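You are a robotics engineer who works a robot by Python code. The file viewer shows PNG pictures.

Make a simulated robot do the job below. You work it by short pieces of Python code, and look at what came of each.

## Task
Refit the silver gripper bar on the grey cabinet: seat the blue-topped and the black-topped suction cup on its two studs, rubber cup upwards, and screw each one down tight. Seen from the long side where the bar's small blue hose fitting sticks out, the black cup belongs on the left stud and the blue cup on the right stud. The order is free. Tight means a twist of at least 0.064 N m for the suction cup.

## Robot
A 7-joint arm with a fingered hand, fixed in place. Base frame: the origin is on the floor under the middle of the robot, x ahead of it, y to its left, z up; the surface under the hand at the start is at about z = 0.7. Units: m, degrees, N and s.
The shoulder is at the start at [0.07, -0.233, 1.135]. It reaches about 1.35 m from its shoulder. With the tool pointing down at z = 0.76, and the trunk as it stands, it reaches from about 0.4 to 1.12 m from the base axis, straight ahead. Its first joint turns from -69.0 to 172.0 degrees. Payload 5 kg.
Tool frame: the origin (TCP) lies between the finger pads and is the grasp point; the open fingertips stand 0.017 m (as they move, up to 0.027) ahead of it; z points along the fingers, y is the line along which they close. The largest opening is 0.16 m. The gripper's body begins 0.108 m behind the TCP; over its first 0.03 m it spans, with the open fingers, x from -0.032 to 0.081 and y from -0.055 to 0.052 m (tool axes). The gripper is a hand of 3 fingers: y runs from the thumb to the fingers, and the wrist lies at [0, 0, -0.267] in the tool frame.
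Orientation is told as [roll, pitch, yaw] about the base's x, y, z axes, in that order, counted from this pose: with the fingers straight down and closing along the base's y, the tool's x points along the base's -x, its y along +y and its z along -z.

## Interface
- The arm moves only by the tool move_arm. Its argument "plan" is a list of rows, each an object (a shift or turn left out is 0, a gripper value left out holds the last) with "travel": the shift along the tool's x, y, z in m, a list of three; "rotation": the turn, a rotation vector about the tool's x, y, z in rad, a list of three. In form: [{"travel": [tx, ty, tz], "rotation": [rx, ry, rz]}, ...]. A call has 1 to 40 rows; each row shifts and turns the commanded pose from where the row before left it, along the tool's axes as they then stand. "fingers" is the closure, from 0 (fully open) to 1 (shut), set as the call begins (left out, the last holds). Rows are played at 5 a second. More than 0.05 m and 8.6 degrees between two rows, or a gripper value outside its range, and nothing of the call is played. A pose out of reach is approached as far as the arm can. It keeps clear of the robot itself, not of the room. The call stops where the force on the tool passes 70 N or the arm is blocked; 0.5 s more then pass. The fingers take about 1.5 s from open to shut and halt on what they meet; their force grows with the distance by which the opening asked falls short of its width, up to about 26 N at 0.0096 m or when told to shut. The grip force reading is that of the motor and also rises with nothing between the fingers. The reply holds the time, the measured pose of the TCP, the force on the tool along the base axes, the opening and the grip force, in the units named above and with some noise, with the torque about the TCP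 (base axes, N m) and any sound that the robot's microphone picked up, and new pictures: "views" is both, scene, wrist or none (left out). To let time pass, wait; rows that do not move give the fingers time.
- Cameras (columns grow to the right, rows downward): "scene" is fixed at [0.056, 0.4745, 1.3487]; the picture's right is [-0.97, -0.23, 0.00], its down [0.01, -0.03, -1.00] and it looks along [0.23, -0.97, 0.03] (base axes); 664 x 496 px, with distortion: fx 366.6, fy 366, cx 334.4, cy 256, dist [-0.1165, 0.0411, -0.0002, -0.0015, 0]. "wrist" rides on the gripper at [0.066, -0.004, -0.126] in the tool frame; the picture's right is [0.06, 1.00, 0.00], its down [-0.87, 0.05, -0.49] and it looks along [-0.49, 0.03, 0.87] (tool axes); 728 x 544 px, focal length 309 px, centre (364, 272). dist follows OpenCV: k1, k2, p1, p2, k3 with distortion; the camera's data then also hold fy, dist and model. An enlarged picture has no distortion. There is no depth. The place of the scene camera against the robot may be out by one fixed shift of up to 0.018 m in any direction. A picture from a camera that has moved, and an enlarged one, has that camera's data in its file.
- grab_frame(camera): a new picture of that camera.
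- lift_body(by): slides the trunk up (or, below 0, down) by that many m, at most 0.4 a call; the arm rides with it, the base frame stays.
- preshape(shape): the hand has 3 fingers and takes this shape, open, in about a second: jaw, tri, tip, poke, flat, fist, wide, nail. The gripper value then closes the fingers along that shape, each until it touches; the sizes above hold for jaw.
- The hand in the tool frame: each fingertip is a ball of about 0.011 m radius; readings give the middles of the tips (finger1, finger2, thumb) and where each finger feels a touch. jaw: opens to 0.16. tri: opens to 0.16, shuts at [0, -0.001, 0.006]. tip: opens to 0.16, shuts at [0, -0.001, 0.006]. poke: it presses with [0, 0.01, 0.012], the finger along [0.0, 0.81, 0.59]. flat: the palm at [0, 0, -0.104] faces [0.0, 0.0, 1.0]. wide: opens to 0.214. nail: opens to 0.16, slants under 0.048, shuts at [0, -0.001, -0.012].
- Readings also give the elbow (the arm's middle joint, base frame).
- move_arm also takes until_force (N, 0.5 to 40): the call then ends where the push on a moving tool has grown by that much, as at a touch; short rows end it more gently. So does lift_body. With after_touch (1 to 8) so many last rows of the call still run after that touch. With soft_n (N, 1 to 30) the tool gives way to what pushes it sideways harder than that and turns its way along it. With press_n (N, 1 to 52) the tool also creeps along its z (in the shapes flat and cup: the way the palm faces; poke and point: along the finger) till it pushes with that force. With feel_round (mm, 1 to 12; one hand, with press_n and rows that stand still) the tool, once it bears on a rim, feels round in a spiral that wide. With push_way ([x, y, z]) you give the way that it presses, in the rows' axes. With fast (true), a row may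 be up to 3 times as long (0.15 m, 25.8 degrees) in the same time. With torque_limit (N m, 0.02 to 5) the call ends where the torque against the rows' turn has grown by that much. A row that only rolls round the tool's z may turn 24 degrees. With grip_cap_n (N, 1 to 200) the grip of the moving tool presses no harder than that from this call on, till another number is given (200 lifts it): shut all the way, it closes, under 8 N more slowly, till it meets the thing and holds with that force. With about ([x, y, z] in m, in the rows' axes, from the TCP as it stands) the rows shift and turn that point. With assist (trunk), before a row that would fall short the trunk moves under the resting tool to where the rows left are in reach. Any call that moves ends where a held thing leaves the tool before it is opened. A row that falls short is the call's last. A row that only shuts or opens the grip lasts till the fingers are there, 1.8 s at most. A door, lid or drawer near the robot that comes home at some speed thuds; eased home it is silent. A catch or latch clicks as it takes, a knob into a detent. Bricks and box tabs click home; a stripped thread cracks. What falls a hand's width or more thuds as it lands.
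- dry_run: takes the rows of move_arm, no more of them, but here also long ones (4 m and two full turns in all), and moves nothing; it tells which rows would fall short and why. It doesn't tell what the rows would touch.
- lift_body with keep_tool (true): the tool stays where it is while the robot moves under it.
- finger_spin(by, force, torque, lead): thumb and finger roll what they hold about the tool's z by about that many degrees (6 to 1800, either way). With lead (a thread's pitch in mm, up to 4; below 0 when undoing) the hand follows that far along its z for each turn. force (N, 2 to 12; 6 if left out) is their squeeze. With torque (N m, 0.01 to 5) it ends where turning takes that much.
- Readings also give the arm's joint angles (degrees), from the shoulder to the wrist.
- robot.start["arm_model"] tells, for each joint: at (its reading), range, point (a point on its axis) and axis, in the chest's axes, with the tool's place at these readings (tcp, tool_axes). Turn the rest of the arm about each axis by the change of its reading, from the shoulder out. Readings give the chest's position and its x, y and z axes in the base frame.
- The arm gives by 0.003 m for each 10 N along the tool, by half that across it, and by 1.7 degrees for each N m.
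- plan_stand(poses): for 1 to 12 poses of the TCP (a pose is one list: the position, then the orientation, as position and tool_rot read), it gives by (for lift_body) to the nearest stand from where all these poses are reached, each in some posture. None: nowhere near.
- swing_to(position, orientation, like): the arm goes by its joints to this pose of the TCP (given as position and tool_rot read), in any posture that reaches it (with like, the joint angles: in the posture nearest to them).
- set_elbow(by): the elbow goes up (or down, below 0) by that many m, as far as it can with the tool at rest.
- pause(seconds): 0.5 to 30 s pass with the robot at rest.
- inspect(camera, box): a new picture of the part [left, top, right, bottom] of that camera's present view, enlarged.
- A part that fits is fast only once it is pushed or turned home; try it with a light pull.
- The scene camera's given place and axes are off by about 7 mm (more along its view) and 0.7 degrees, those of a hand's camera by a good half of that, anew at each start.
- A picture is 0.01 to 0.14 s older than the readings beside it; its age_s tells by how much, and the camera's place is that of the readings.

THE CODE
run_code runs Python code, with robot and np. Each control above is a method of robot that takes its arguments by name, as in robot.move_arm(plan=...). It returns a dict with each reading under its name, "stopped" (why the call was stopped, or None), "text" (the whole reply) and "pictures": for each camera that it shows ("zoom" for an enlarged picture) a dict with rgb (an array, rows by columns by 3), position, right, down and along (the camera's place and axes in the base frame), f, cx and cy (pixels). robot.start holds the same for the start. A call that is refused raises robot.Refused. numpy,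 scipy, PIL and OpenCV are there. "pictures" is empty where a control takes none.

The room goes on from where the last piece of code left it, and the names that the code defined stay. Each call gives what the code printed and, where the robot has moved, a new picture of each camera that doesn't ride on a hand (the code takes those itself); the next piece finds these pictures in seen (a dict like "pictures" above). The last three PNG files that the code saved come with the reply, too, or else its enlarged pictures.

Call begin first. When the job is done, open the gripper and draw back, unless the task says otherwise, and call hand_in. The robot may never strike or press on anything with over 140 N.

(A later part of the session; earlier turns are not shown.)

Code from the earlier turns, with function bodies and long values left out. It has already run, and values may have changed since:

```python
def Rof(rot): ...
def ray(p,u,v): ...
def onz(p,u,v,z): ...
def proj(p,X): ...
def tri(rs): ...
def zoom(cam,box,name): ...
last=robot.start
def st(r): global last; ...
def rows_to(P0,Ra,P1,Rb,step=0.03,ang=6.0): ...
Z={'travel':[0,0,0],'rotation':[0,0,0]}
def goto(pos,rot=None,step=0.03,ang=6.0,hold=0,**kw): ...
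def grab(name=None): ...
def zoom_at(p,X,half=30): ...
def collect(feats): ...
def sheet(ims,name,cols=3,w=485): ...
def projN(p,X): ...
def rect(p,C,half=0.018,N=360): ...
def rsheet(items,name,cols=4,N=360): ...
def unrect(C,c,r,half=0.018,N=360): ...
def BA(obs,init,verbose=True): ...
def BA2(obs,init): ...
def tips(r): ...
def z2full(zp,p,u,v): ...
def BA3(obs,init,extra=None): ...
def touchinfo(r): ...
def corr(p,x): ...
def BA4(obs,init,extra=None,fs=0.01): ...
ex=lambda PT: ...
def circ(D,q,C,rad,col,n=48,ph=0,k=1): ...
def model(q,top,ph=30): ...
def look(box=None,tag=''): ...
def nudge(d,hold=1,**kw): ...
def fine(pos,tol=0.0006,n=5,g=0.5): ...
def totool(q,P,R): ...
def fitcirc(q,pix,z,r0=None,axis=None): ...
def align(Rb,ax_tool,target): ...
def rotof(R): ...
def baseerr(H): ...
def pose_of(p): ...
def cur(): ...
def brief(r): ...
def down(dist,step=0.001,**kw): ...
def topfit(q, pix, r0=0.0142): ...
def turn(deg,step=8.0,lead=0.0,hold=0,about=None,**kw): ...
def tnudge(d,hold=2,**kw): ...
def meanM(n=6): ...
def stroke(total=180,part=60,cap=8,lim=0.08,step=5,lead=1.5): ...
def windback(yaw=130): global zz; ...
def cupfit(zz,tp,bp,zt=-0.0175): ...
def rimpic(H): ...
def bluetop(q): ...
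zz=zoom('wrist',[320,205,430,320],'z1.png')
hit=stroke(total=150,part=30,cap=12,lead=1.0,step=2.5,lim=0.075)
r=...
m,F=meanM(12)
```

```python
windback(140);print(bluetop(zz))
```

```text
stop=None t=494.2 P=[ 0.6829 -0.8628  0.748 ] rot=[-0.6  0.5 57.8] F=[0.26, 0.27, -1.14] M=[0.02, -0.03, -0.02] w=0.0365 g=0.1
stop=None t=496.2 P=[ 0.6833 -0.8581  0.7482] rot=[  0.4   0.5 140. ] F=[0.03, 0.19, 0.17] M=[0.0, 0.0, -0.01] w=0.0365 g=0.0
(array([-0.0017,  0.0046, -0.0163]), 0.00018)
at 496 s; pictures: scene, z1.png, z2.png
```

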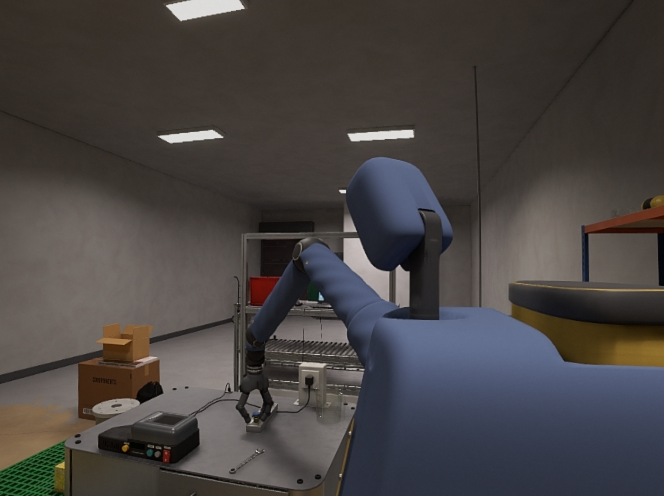

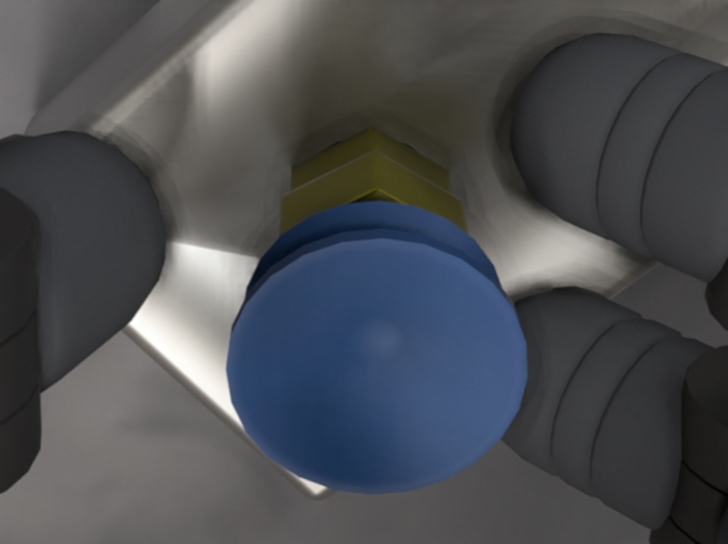

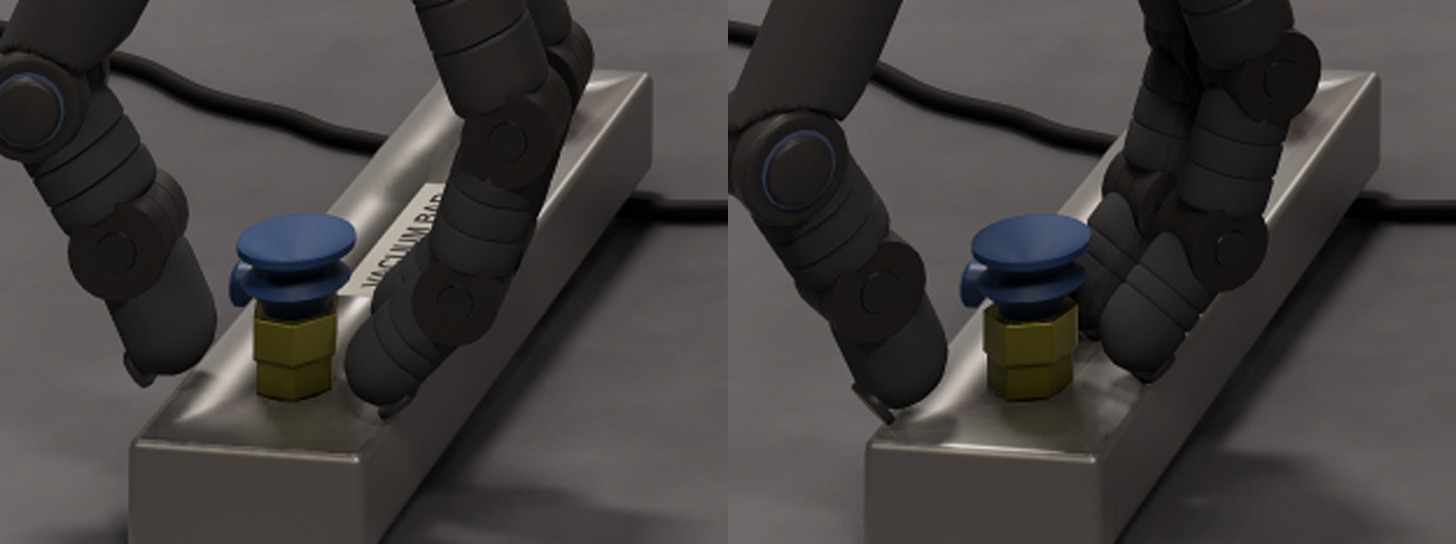

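```python
tnudge([-0.0009,0.0008,0.0004])
zz=zoom('wrist',[320,205,430,320],'z0.png');print(bluetop(zz))
m0,_=meanM(10)
r=st(robot.move_arm(plan=[Z]*6,fingers=1.0,grip_cap_n=20));brief(r);print(r.get('touch'))
m,F=meanM(6)
for k in range(14):
    r=turn(3 if m<0.02 else 1.2,step=0.6,hold=1)
    m,F=meanM(6 if m<0.02 else 12);print(last.get('touch'),last['grasp_force'])
    if m>0.105: break
m,F=meanM(12)
a,b=look()
```

```text
stop=None t=496.8 P=[ 0.6835 -0.8588  0.7479] rot=[  0.3   0.6 139.9] F=[-0.12, -0.39, 0.01] M=[0.02, 0.03, 0.0] w=0.0365 g=0.0
(array([-0.001 ,  0.0034, -0.0166]), 0.00019)
  meanM [-0.003 -0.003  0.006] sd [0.018 0.016 0.023] F [-0.02 -0.17  0.16] about axis 0.006
stop=None t=504.5 P=[ 0.6834 -0.8589  0.7477] rot=[  0.4   0.6 139.8] F=[-0.18, -0.28, 0.16] M=[-0.02, 0.06, 0.01] w=0.0085 g=13.8
[[0.0091, 0.0083, 0.0065], [-0.0095, 0.0087, 0.006], [-0.001, -0.0081, 0.0026]]
  meanM [-0.028  0.048  0.007] sd [0.021 0.018 0.012] F [-0.34 -0.66 -0.07] about axis 0.006
stop=None t=509.3 P=[ 0.6825 -0.8582  0.7481] rot=[  0.5   0.3 136.9] F=[-1.5, -1.5, 0.0] M=[-0.04, 0.05, 0.04] w=0.0091 g=17.7
  meanM [-0.047  0.07   0.037] sd [0.011 0.022 0.023] F [-1.42 -1.09  0.13] about axis 0.037
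[[0.0087, 0.0072, 0.0061], [-0.0101, 0.0099, 0.0057], [-0.0024, -0.0081, 0.0031]] 14.3
stop=None t=513.2 P=[ 0.6825 -0.8583  0.7481] rot=[  0.4   0.6 135.9] F=[-0.4, -2.5, 1.0] M=[0.0, 0.06, 0.06] w=0.0085 g=19.4
  meanM [-0.015  0.028  0.023] sd [0.014 0.02  0.014] F [ 0.28 -0.99  0.07] about axis 0.019
[[0.0087, 0.0073, 0.0057], [-0.0094, 0.0089, 0.0054], [-0.0018, -0.007, 0.0046]] 13.8
stop=None t=520.6 P=[ 0.6826 -0.8594  0.7482] rot=[  0.4   0.4 133. ] F=[-0.5, 0.1, -0.8] M=[-0.04, -0.01, 0.06] w=0.0083 g=20.4
  meanM [-0.057  0.023  0.072] sd [0.016 0.019 0.02 ] F [-0.77  0.11  0.05] about axis 0.074
[[0.0087, 0.0069, 0.0065], [-0.009, 0.0103, 0.0064], [-0.0019, -0.0082, 0.0029]] 19.5
stop=None t=524.3 P=[ 0.6824 -0.86    0.747 ] rot=[  0.4   0.5 131.8] F=[-0.9, 0.3, 0.1] M=[-0.06, 0.07, 0.06] w=0.0084 g=20.1
  meanM [-0.048  0.036  0.068] sd [0.022 0.015 0.017] F [-0.67 -0.03 -0.01] about axis 0.069
[[0.0086, 0.0065, 0.0063], [-0.0087, 0.0102, 0.0058], [-0.0021, -0.0085, 0.0031]] 20.0
stop=None t=531.1 P=[ 0.6831 -0.8589  0.7478] rot=[  0.2   0.7 130.4] F=[0.8, -1.4, -0.2] M=[-0.04, 0.03, 0.06] w=0.0084 g=19.6
  meanM [-0.056  0.017  0.065] sd [0.018 0.022 0.018] F [-0.14  0.66  0.1 ] about axis 0.067
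[[0.009, 0.0054, 0.0064], [-0.0088, 0.0109, 0.0047], [-0.0018, -0.0082, 0.0032]] 20.1
stop=None t=538.0 P=[ 0.6823 -0.8591  0.7477] rot=[1.000e-01 7.000e-01 1.293e+02] F=[0.6, -0.8, -0.5] M=[-0.04, 0.06, 0.09] w=0.0083 g=19.7
  meanM [-0.059  0.03   0.058] sd [0.019 0.019 0.019] F [ 0.95  0.49 -0.1 ] about axis 0.058
[[0.0101, 0.0068, 0.0062], [-0.0084, 0.0098, 0.0065], [-0.002, -0.0081, 0.0022]] 19.9
stop=None t=544.9 P=[ 0.6832 -0.8605  0.7479] rot=[  0.4   0.7 128.2] F=[-0.1, -0.7, -0.1] M=[-0.06, 0.03, 0.06] w=0.0084 g=19.9
  meanM [-0.058  0.021  0.08 ] sd [0.02  0.018 0.02 ] F [ 0.73 -0.05  0.12] about axis 0.078
[[0.0095, 0.0068, 0.0059], [-0.0066, 0.0102, 0.0071], [-0.0023, -0.0077, 0.002]] 20.5
stop=None t=551.7 P=[ 0.6831 -0.8599  0.7477] rot=[  0.2   0.8 127.1] F=[-0.5, -0.3, 0.1] M=[-0.07, 0.06, 0.07] w=0.0083 g=20.1
  meanM [-0.078  0.057  0.061] sd [0.029 0.027 0.021] F [ 0.09  0.05 -0.02] about axis 0.061
[[0.0101, 0.0057, 0.0052], [-0.0084, 0.0114, 0.0053], [-0.002, -0.008, 0.002]] 20.8
stop=None t=558.6 P=[ 0.6832 -0.8592  0.748 ] rot=[  0.6   0.7 125.7] F=[-1.7, 0.9, -0.1] M=[-0.09, 0.07, 0.09] w=0.0077 g=20.1
  meanM [-0.061  0.058  0.061] sd [0.021 0.013 0.02 ] F [0.76 1.09 0.03] about axis 0.063
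[[0.0099, 0.0059, 0.0057], [-0.0078, 0.0112, 0.0059], [-0.0008, -0.0082, 0.0018]] 19.4
stop=None t=565.3 P=[ 0.6827 -0.8586  0.7469] rot=[  0.5   0.8 124.5] F=[1.2, 1.0, -0.6] M=[-0.09, 0.03, 0.1] w=0.0076 g=20.2
  meanM [-0.074  0.023  0.084] sd [0.02  0.021 0.021] F [ 1.26  1.39 -0.03] about axis 0.087
[[0.0103, 0.0056, 0.0063], [-0.0082, 0.011, 0.0061], [-0.0012, -0.0073, 0.0013]] 20.4
stop=None t=572.1 P=[ 0.6825 -0.8601  0.7481] rot=[  0.4   1.  123.5] F=[0.1, 1.4, 0.7] M=[-0.08, 0.07, 0.1] w=0.0076 g=19.7
  meanM [-0.084  0.048  0.097] sd [0.029 0.021 0.021] F [0.89 1.18 0.04] about axis 0.099
[[0.0094, 0.0062, 0.0056], [-0.0075, 0.0105, 0.0061], [-0.0009, -0.0083, 0.0011]] 19.7
stop=None t=579.1 P=[ 0.6835 -0.8595  0.7476] rot=[1.00e-01 7.00e-01 1.22e+02] F=[1.4, 1.9, 0.4] M=[-0.13, 0.03, 0.11] w=0.0076 g=20.0
  meanM [-0.113  0.044  0.084] sd [0.015 0.028 0.023] F [1.53 1.73 0.01] about axis 0.088
[[0.0101, 0.0058, 0.0059], [-0.0071, 0.0107, 0.0059], [-0.002, -0.0086, -0.0006]] 20.1
stop=None t=586.3 P=[ 0.6831 -0.8594  0.7485] rot=[  0.3   0.9 121.1] F=[0.7, 1.1, -0.2] M=[-0.18, 0.08, 0.11] w=0.0072 g=19.7
  meanM [-0.145  0.075  0.088] sd [0.026 0.028 0.026] F [ 0.62  0.86 -0.06] about axis 0.09
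[[0.0088, 0.0059, 0.0058], [-0.0078, 0.0095, 0.0055], [0.0006, -0.0089, -0.0012]] 19.9
stop=None t=593.2 P=[ 0.6836 -0.8601  0.7469] rot=[1.000e-01 1.100e+00 1.198e+02] F=[-0.1, 0.6, -0.5] M=[-0.1, 0.1, 0.12] w=0.0071 g=19.7
  meanM [-0.114  0.093  0.101] sd [0.02  0.012 0.016] F [0.56 0.45 0.01] about axis 0.102
[[0.0092, 0.0061, 0.0059], [-0.0085, 0.0099, 0.006], [0.0, -0.0083, -0.0004]] 19.5
  meanM [-0.12   0.089  0.103] sd [0.022 0.023 0.015] F [ 0.37  0.45 -0.04] about axis 0.104
at 605 s; pictures: scene, z0.png, look.png
```

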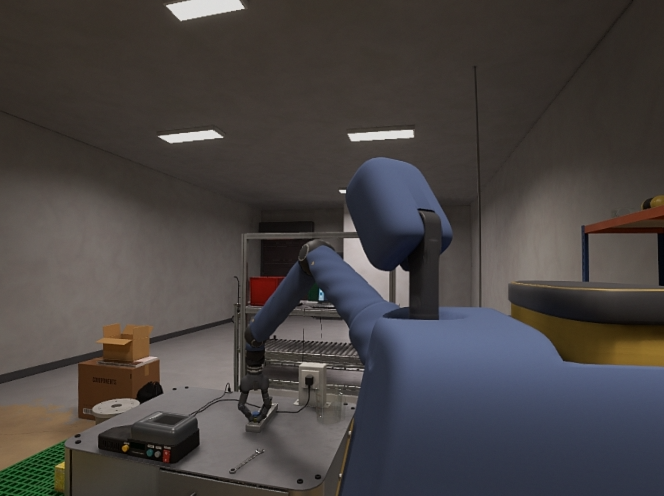

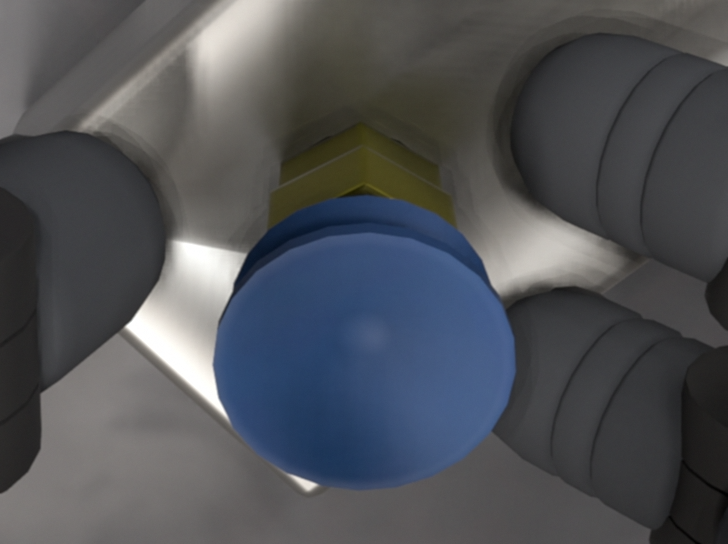

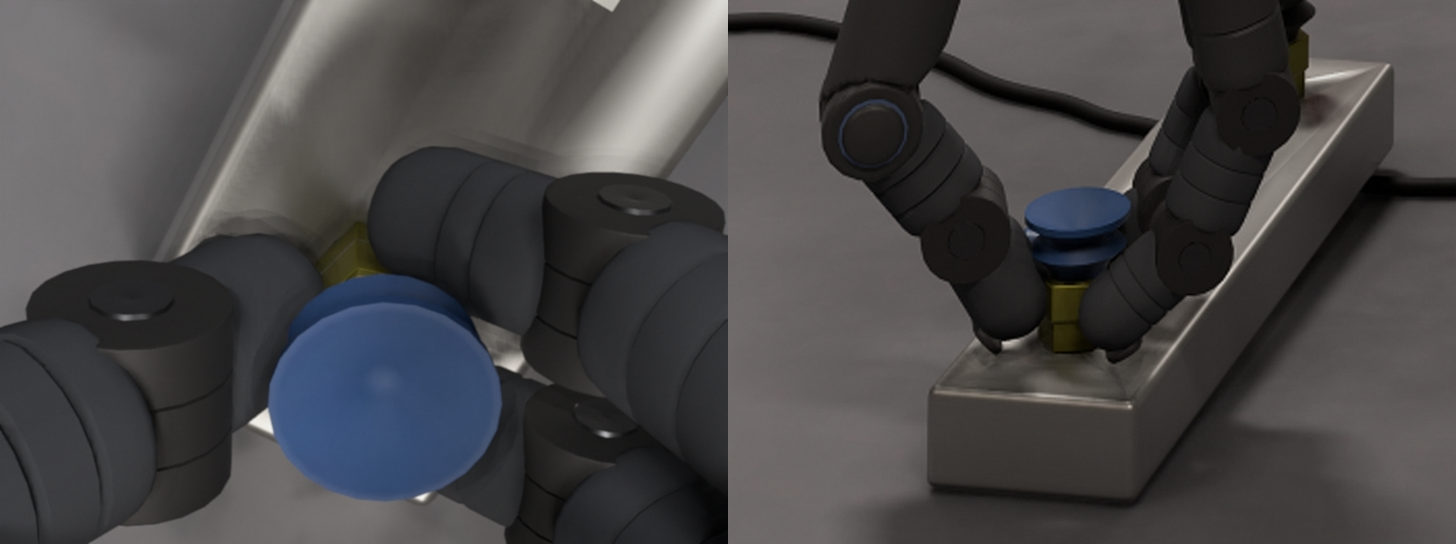

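```python
windback(140);print(bluetop(zz))
r=st(robot.move_arm(plan=[Z]*3,fingers=0.65,grip_cap_n=200));brief(r)
P,R=cur()
goto(P+[0,0,0.10],R,step=0.012)
goto([0.66,-0.93,0.90],[0,0,0],ang=8,fingers=0.0,hold=3)
p=grab('w.png')
s=zoom('scene',[235,388,295,433],'z2.png')
```

```text
stop=None t=608.0 P=[ 0.6839 -0.8597  0.7474] rot=[-1.000e-01  1.000e+00  1.198e+02] F=[-0.1, 0.34, -1.14] M=[-0.03, 0.03, -0.02] w=0.0359 g=0.2
stop=None t=608.9 P=[ 0.6824 -0.8577  0.7492] rot=[  0.5   0.5 139.8] F=[-0.26, 0.44, 0.02] M=[0.02, 0.01, 0.0] w=0.0358 g=0.0
(array([ 0.0006,  0.0032, -0.0171]), 0.00013)
stop=None t=610.1 P=[ 0.6827 -0.8576  0.7493] rot=[  0.5   0.5 139.7] F=[0.19, 0.2, 0.6] M=[-0.03, -0.05, 0.03] w=0.0577 g=0.2
stop=None t=612.5 P=[ 0.6831 -0.8599  0.8481] rot=[  0.4   0.5 139.6] F=[0.6, -0.8, -1.3] M=[0.03, 0.0, 0.01] w=0.0577 g=0.1
stop=None t=616.7 P=[ 0.658  -0.9277  0.9001] rot=[ 0.2 -0.4  0.4] F=[-0.17, 0.31, 0.16] M=[-0.01, 0.0, 0.02] w=0.1601 g=0.1
at 617 s; pictures: scene, z1.png, w.png, z2.png
```

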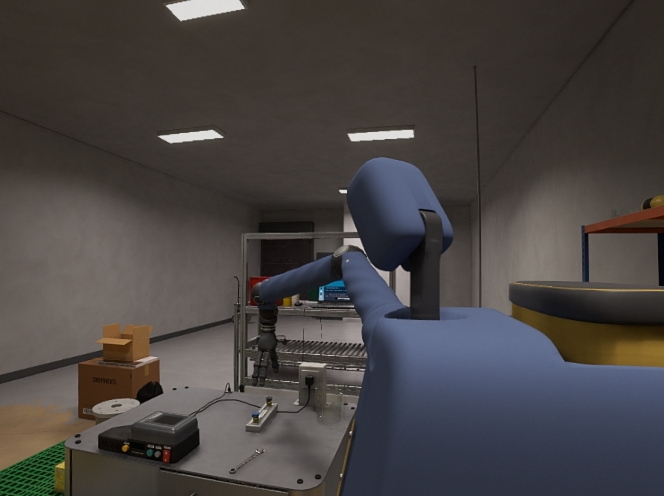

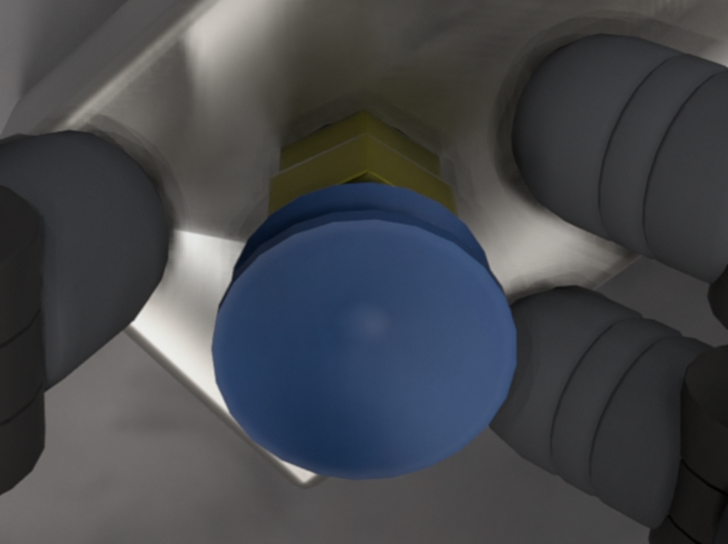

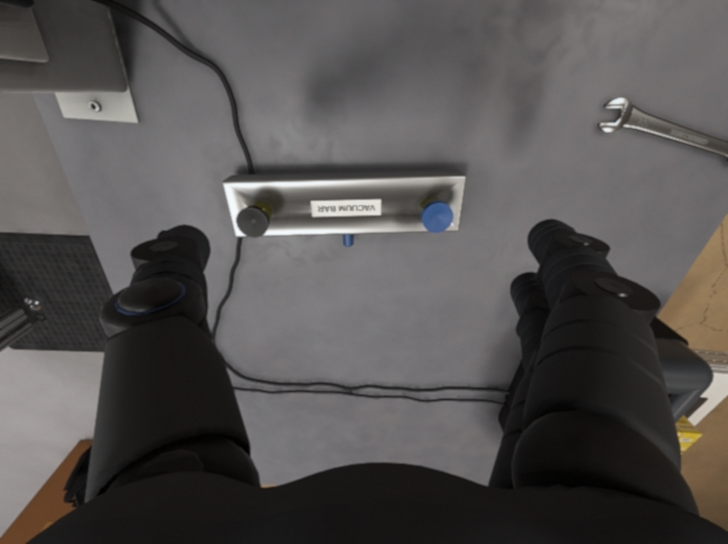

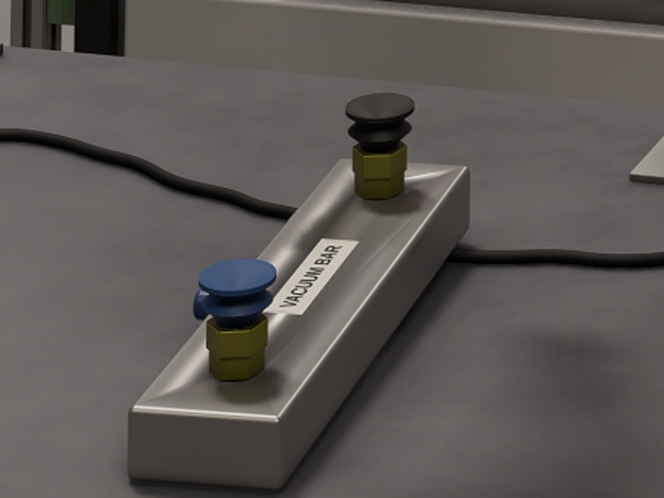

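```python
goto([0.55,-0.75,1.02],[0,0,0],hold=2)
r=st(robot.pause(seconds=2));brief(r)
s=zoom('scene',[180,360,360,495],'z1.png')
```

```text
stop=None t=619.1 P=[ 0.553  -0.7481  1.0201] rot=[-0.2 -0.1 -0.2] F=[-0.27, 0.67, -0.1] M=[0.03, -0.02, 0.0] w=0.1601 g=0.0
stop=None t=621.1 P=[ 0.5527 -0.7485  1.0205] rot=[-0.2 -0.1 -0.1] F=[-0.01, 0.0, -0.08] M=[-0.01, 0.03, -0.02] w=0.1601 g=0.1
at 621 s; pictures: scene, z1.png
```

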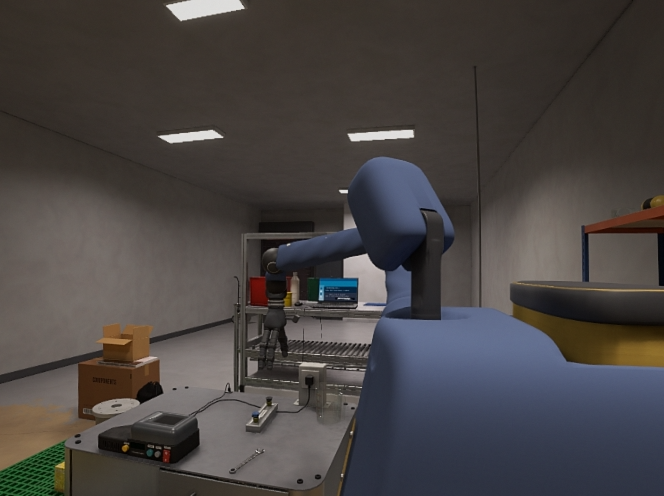

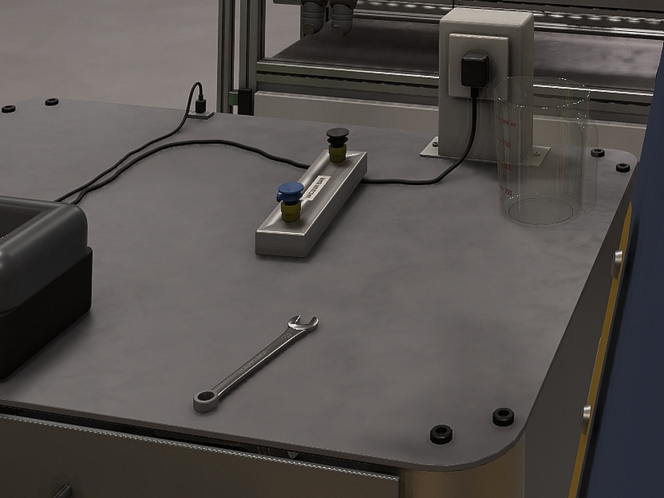

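Request:
hand_in()

```text
Handed in.
```

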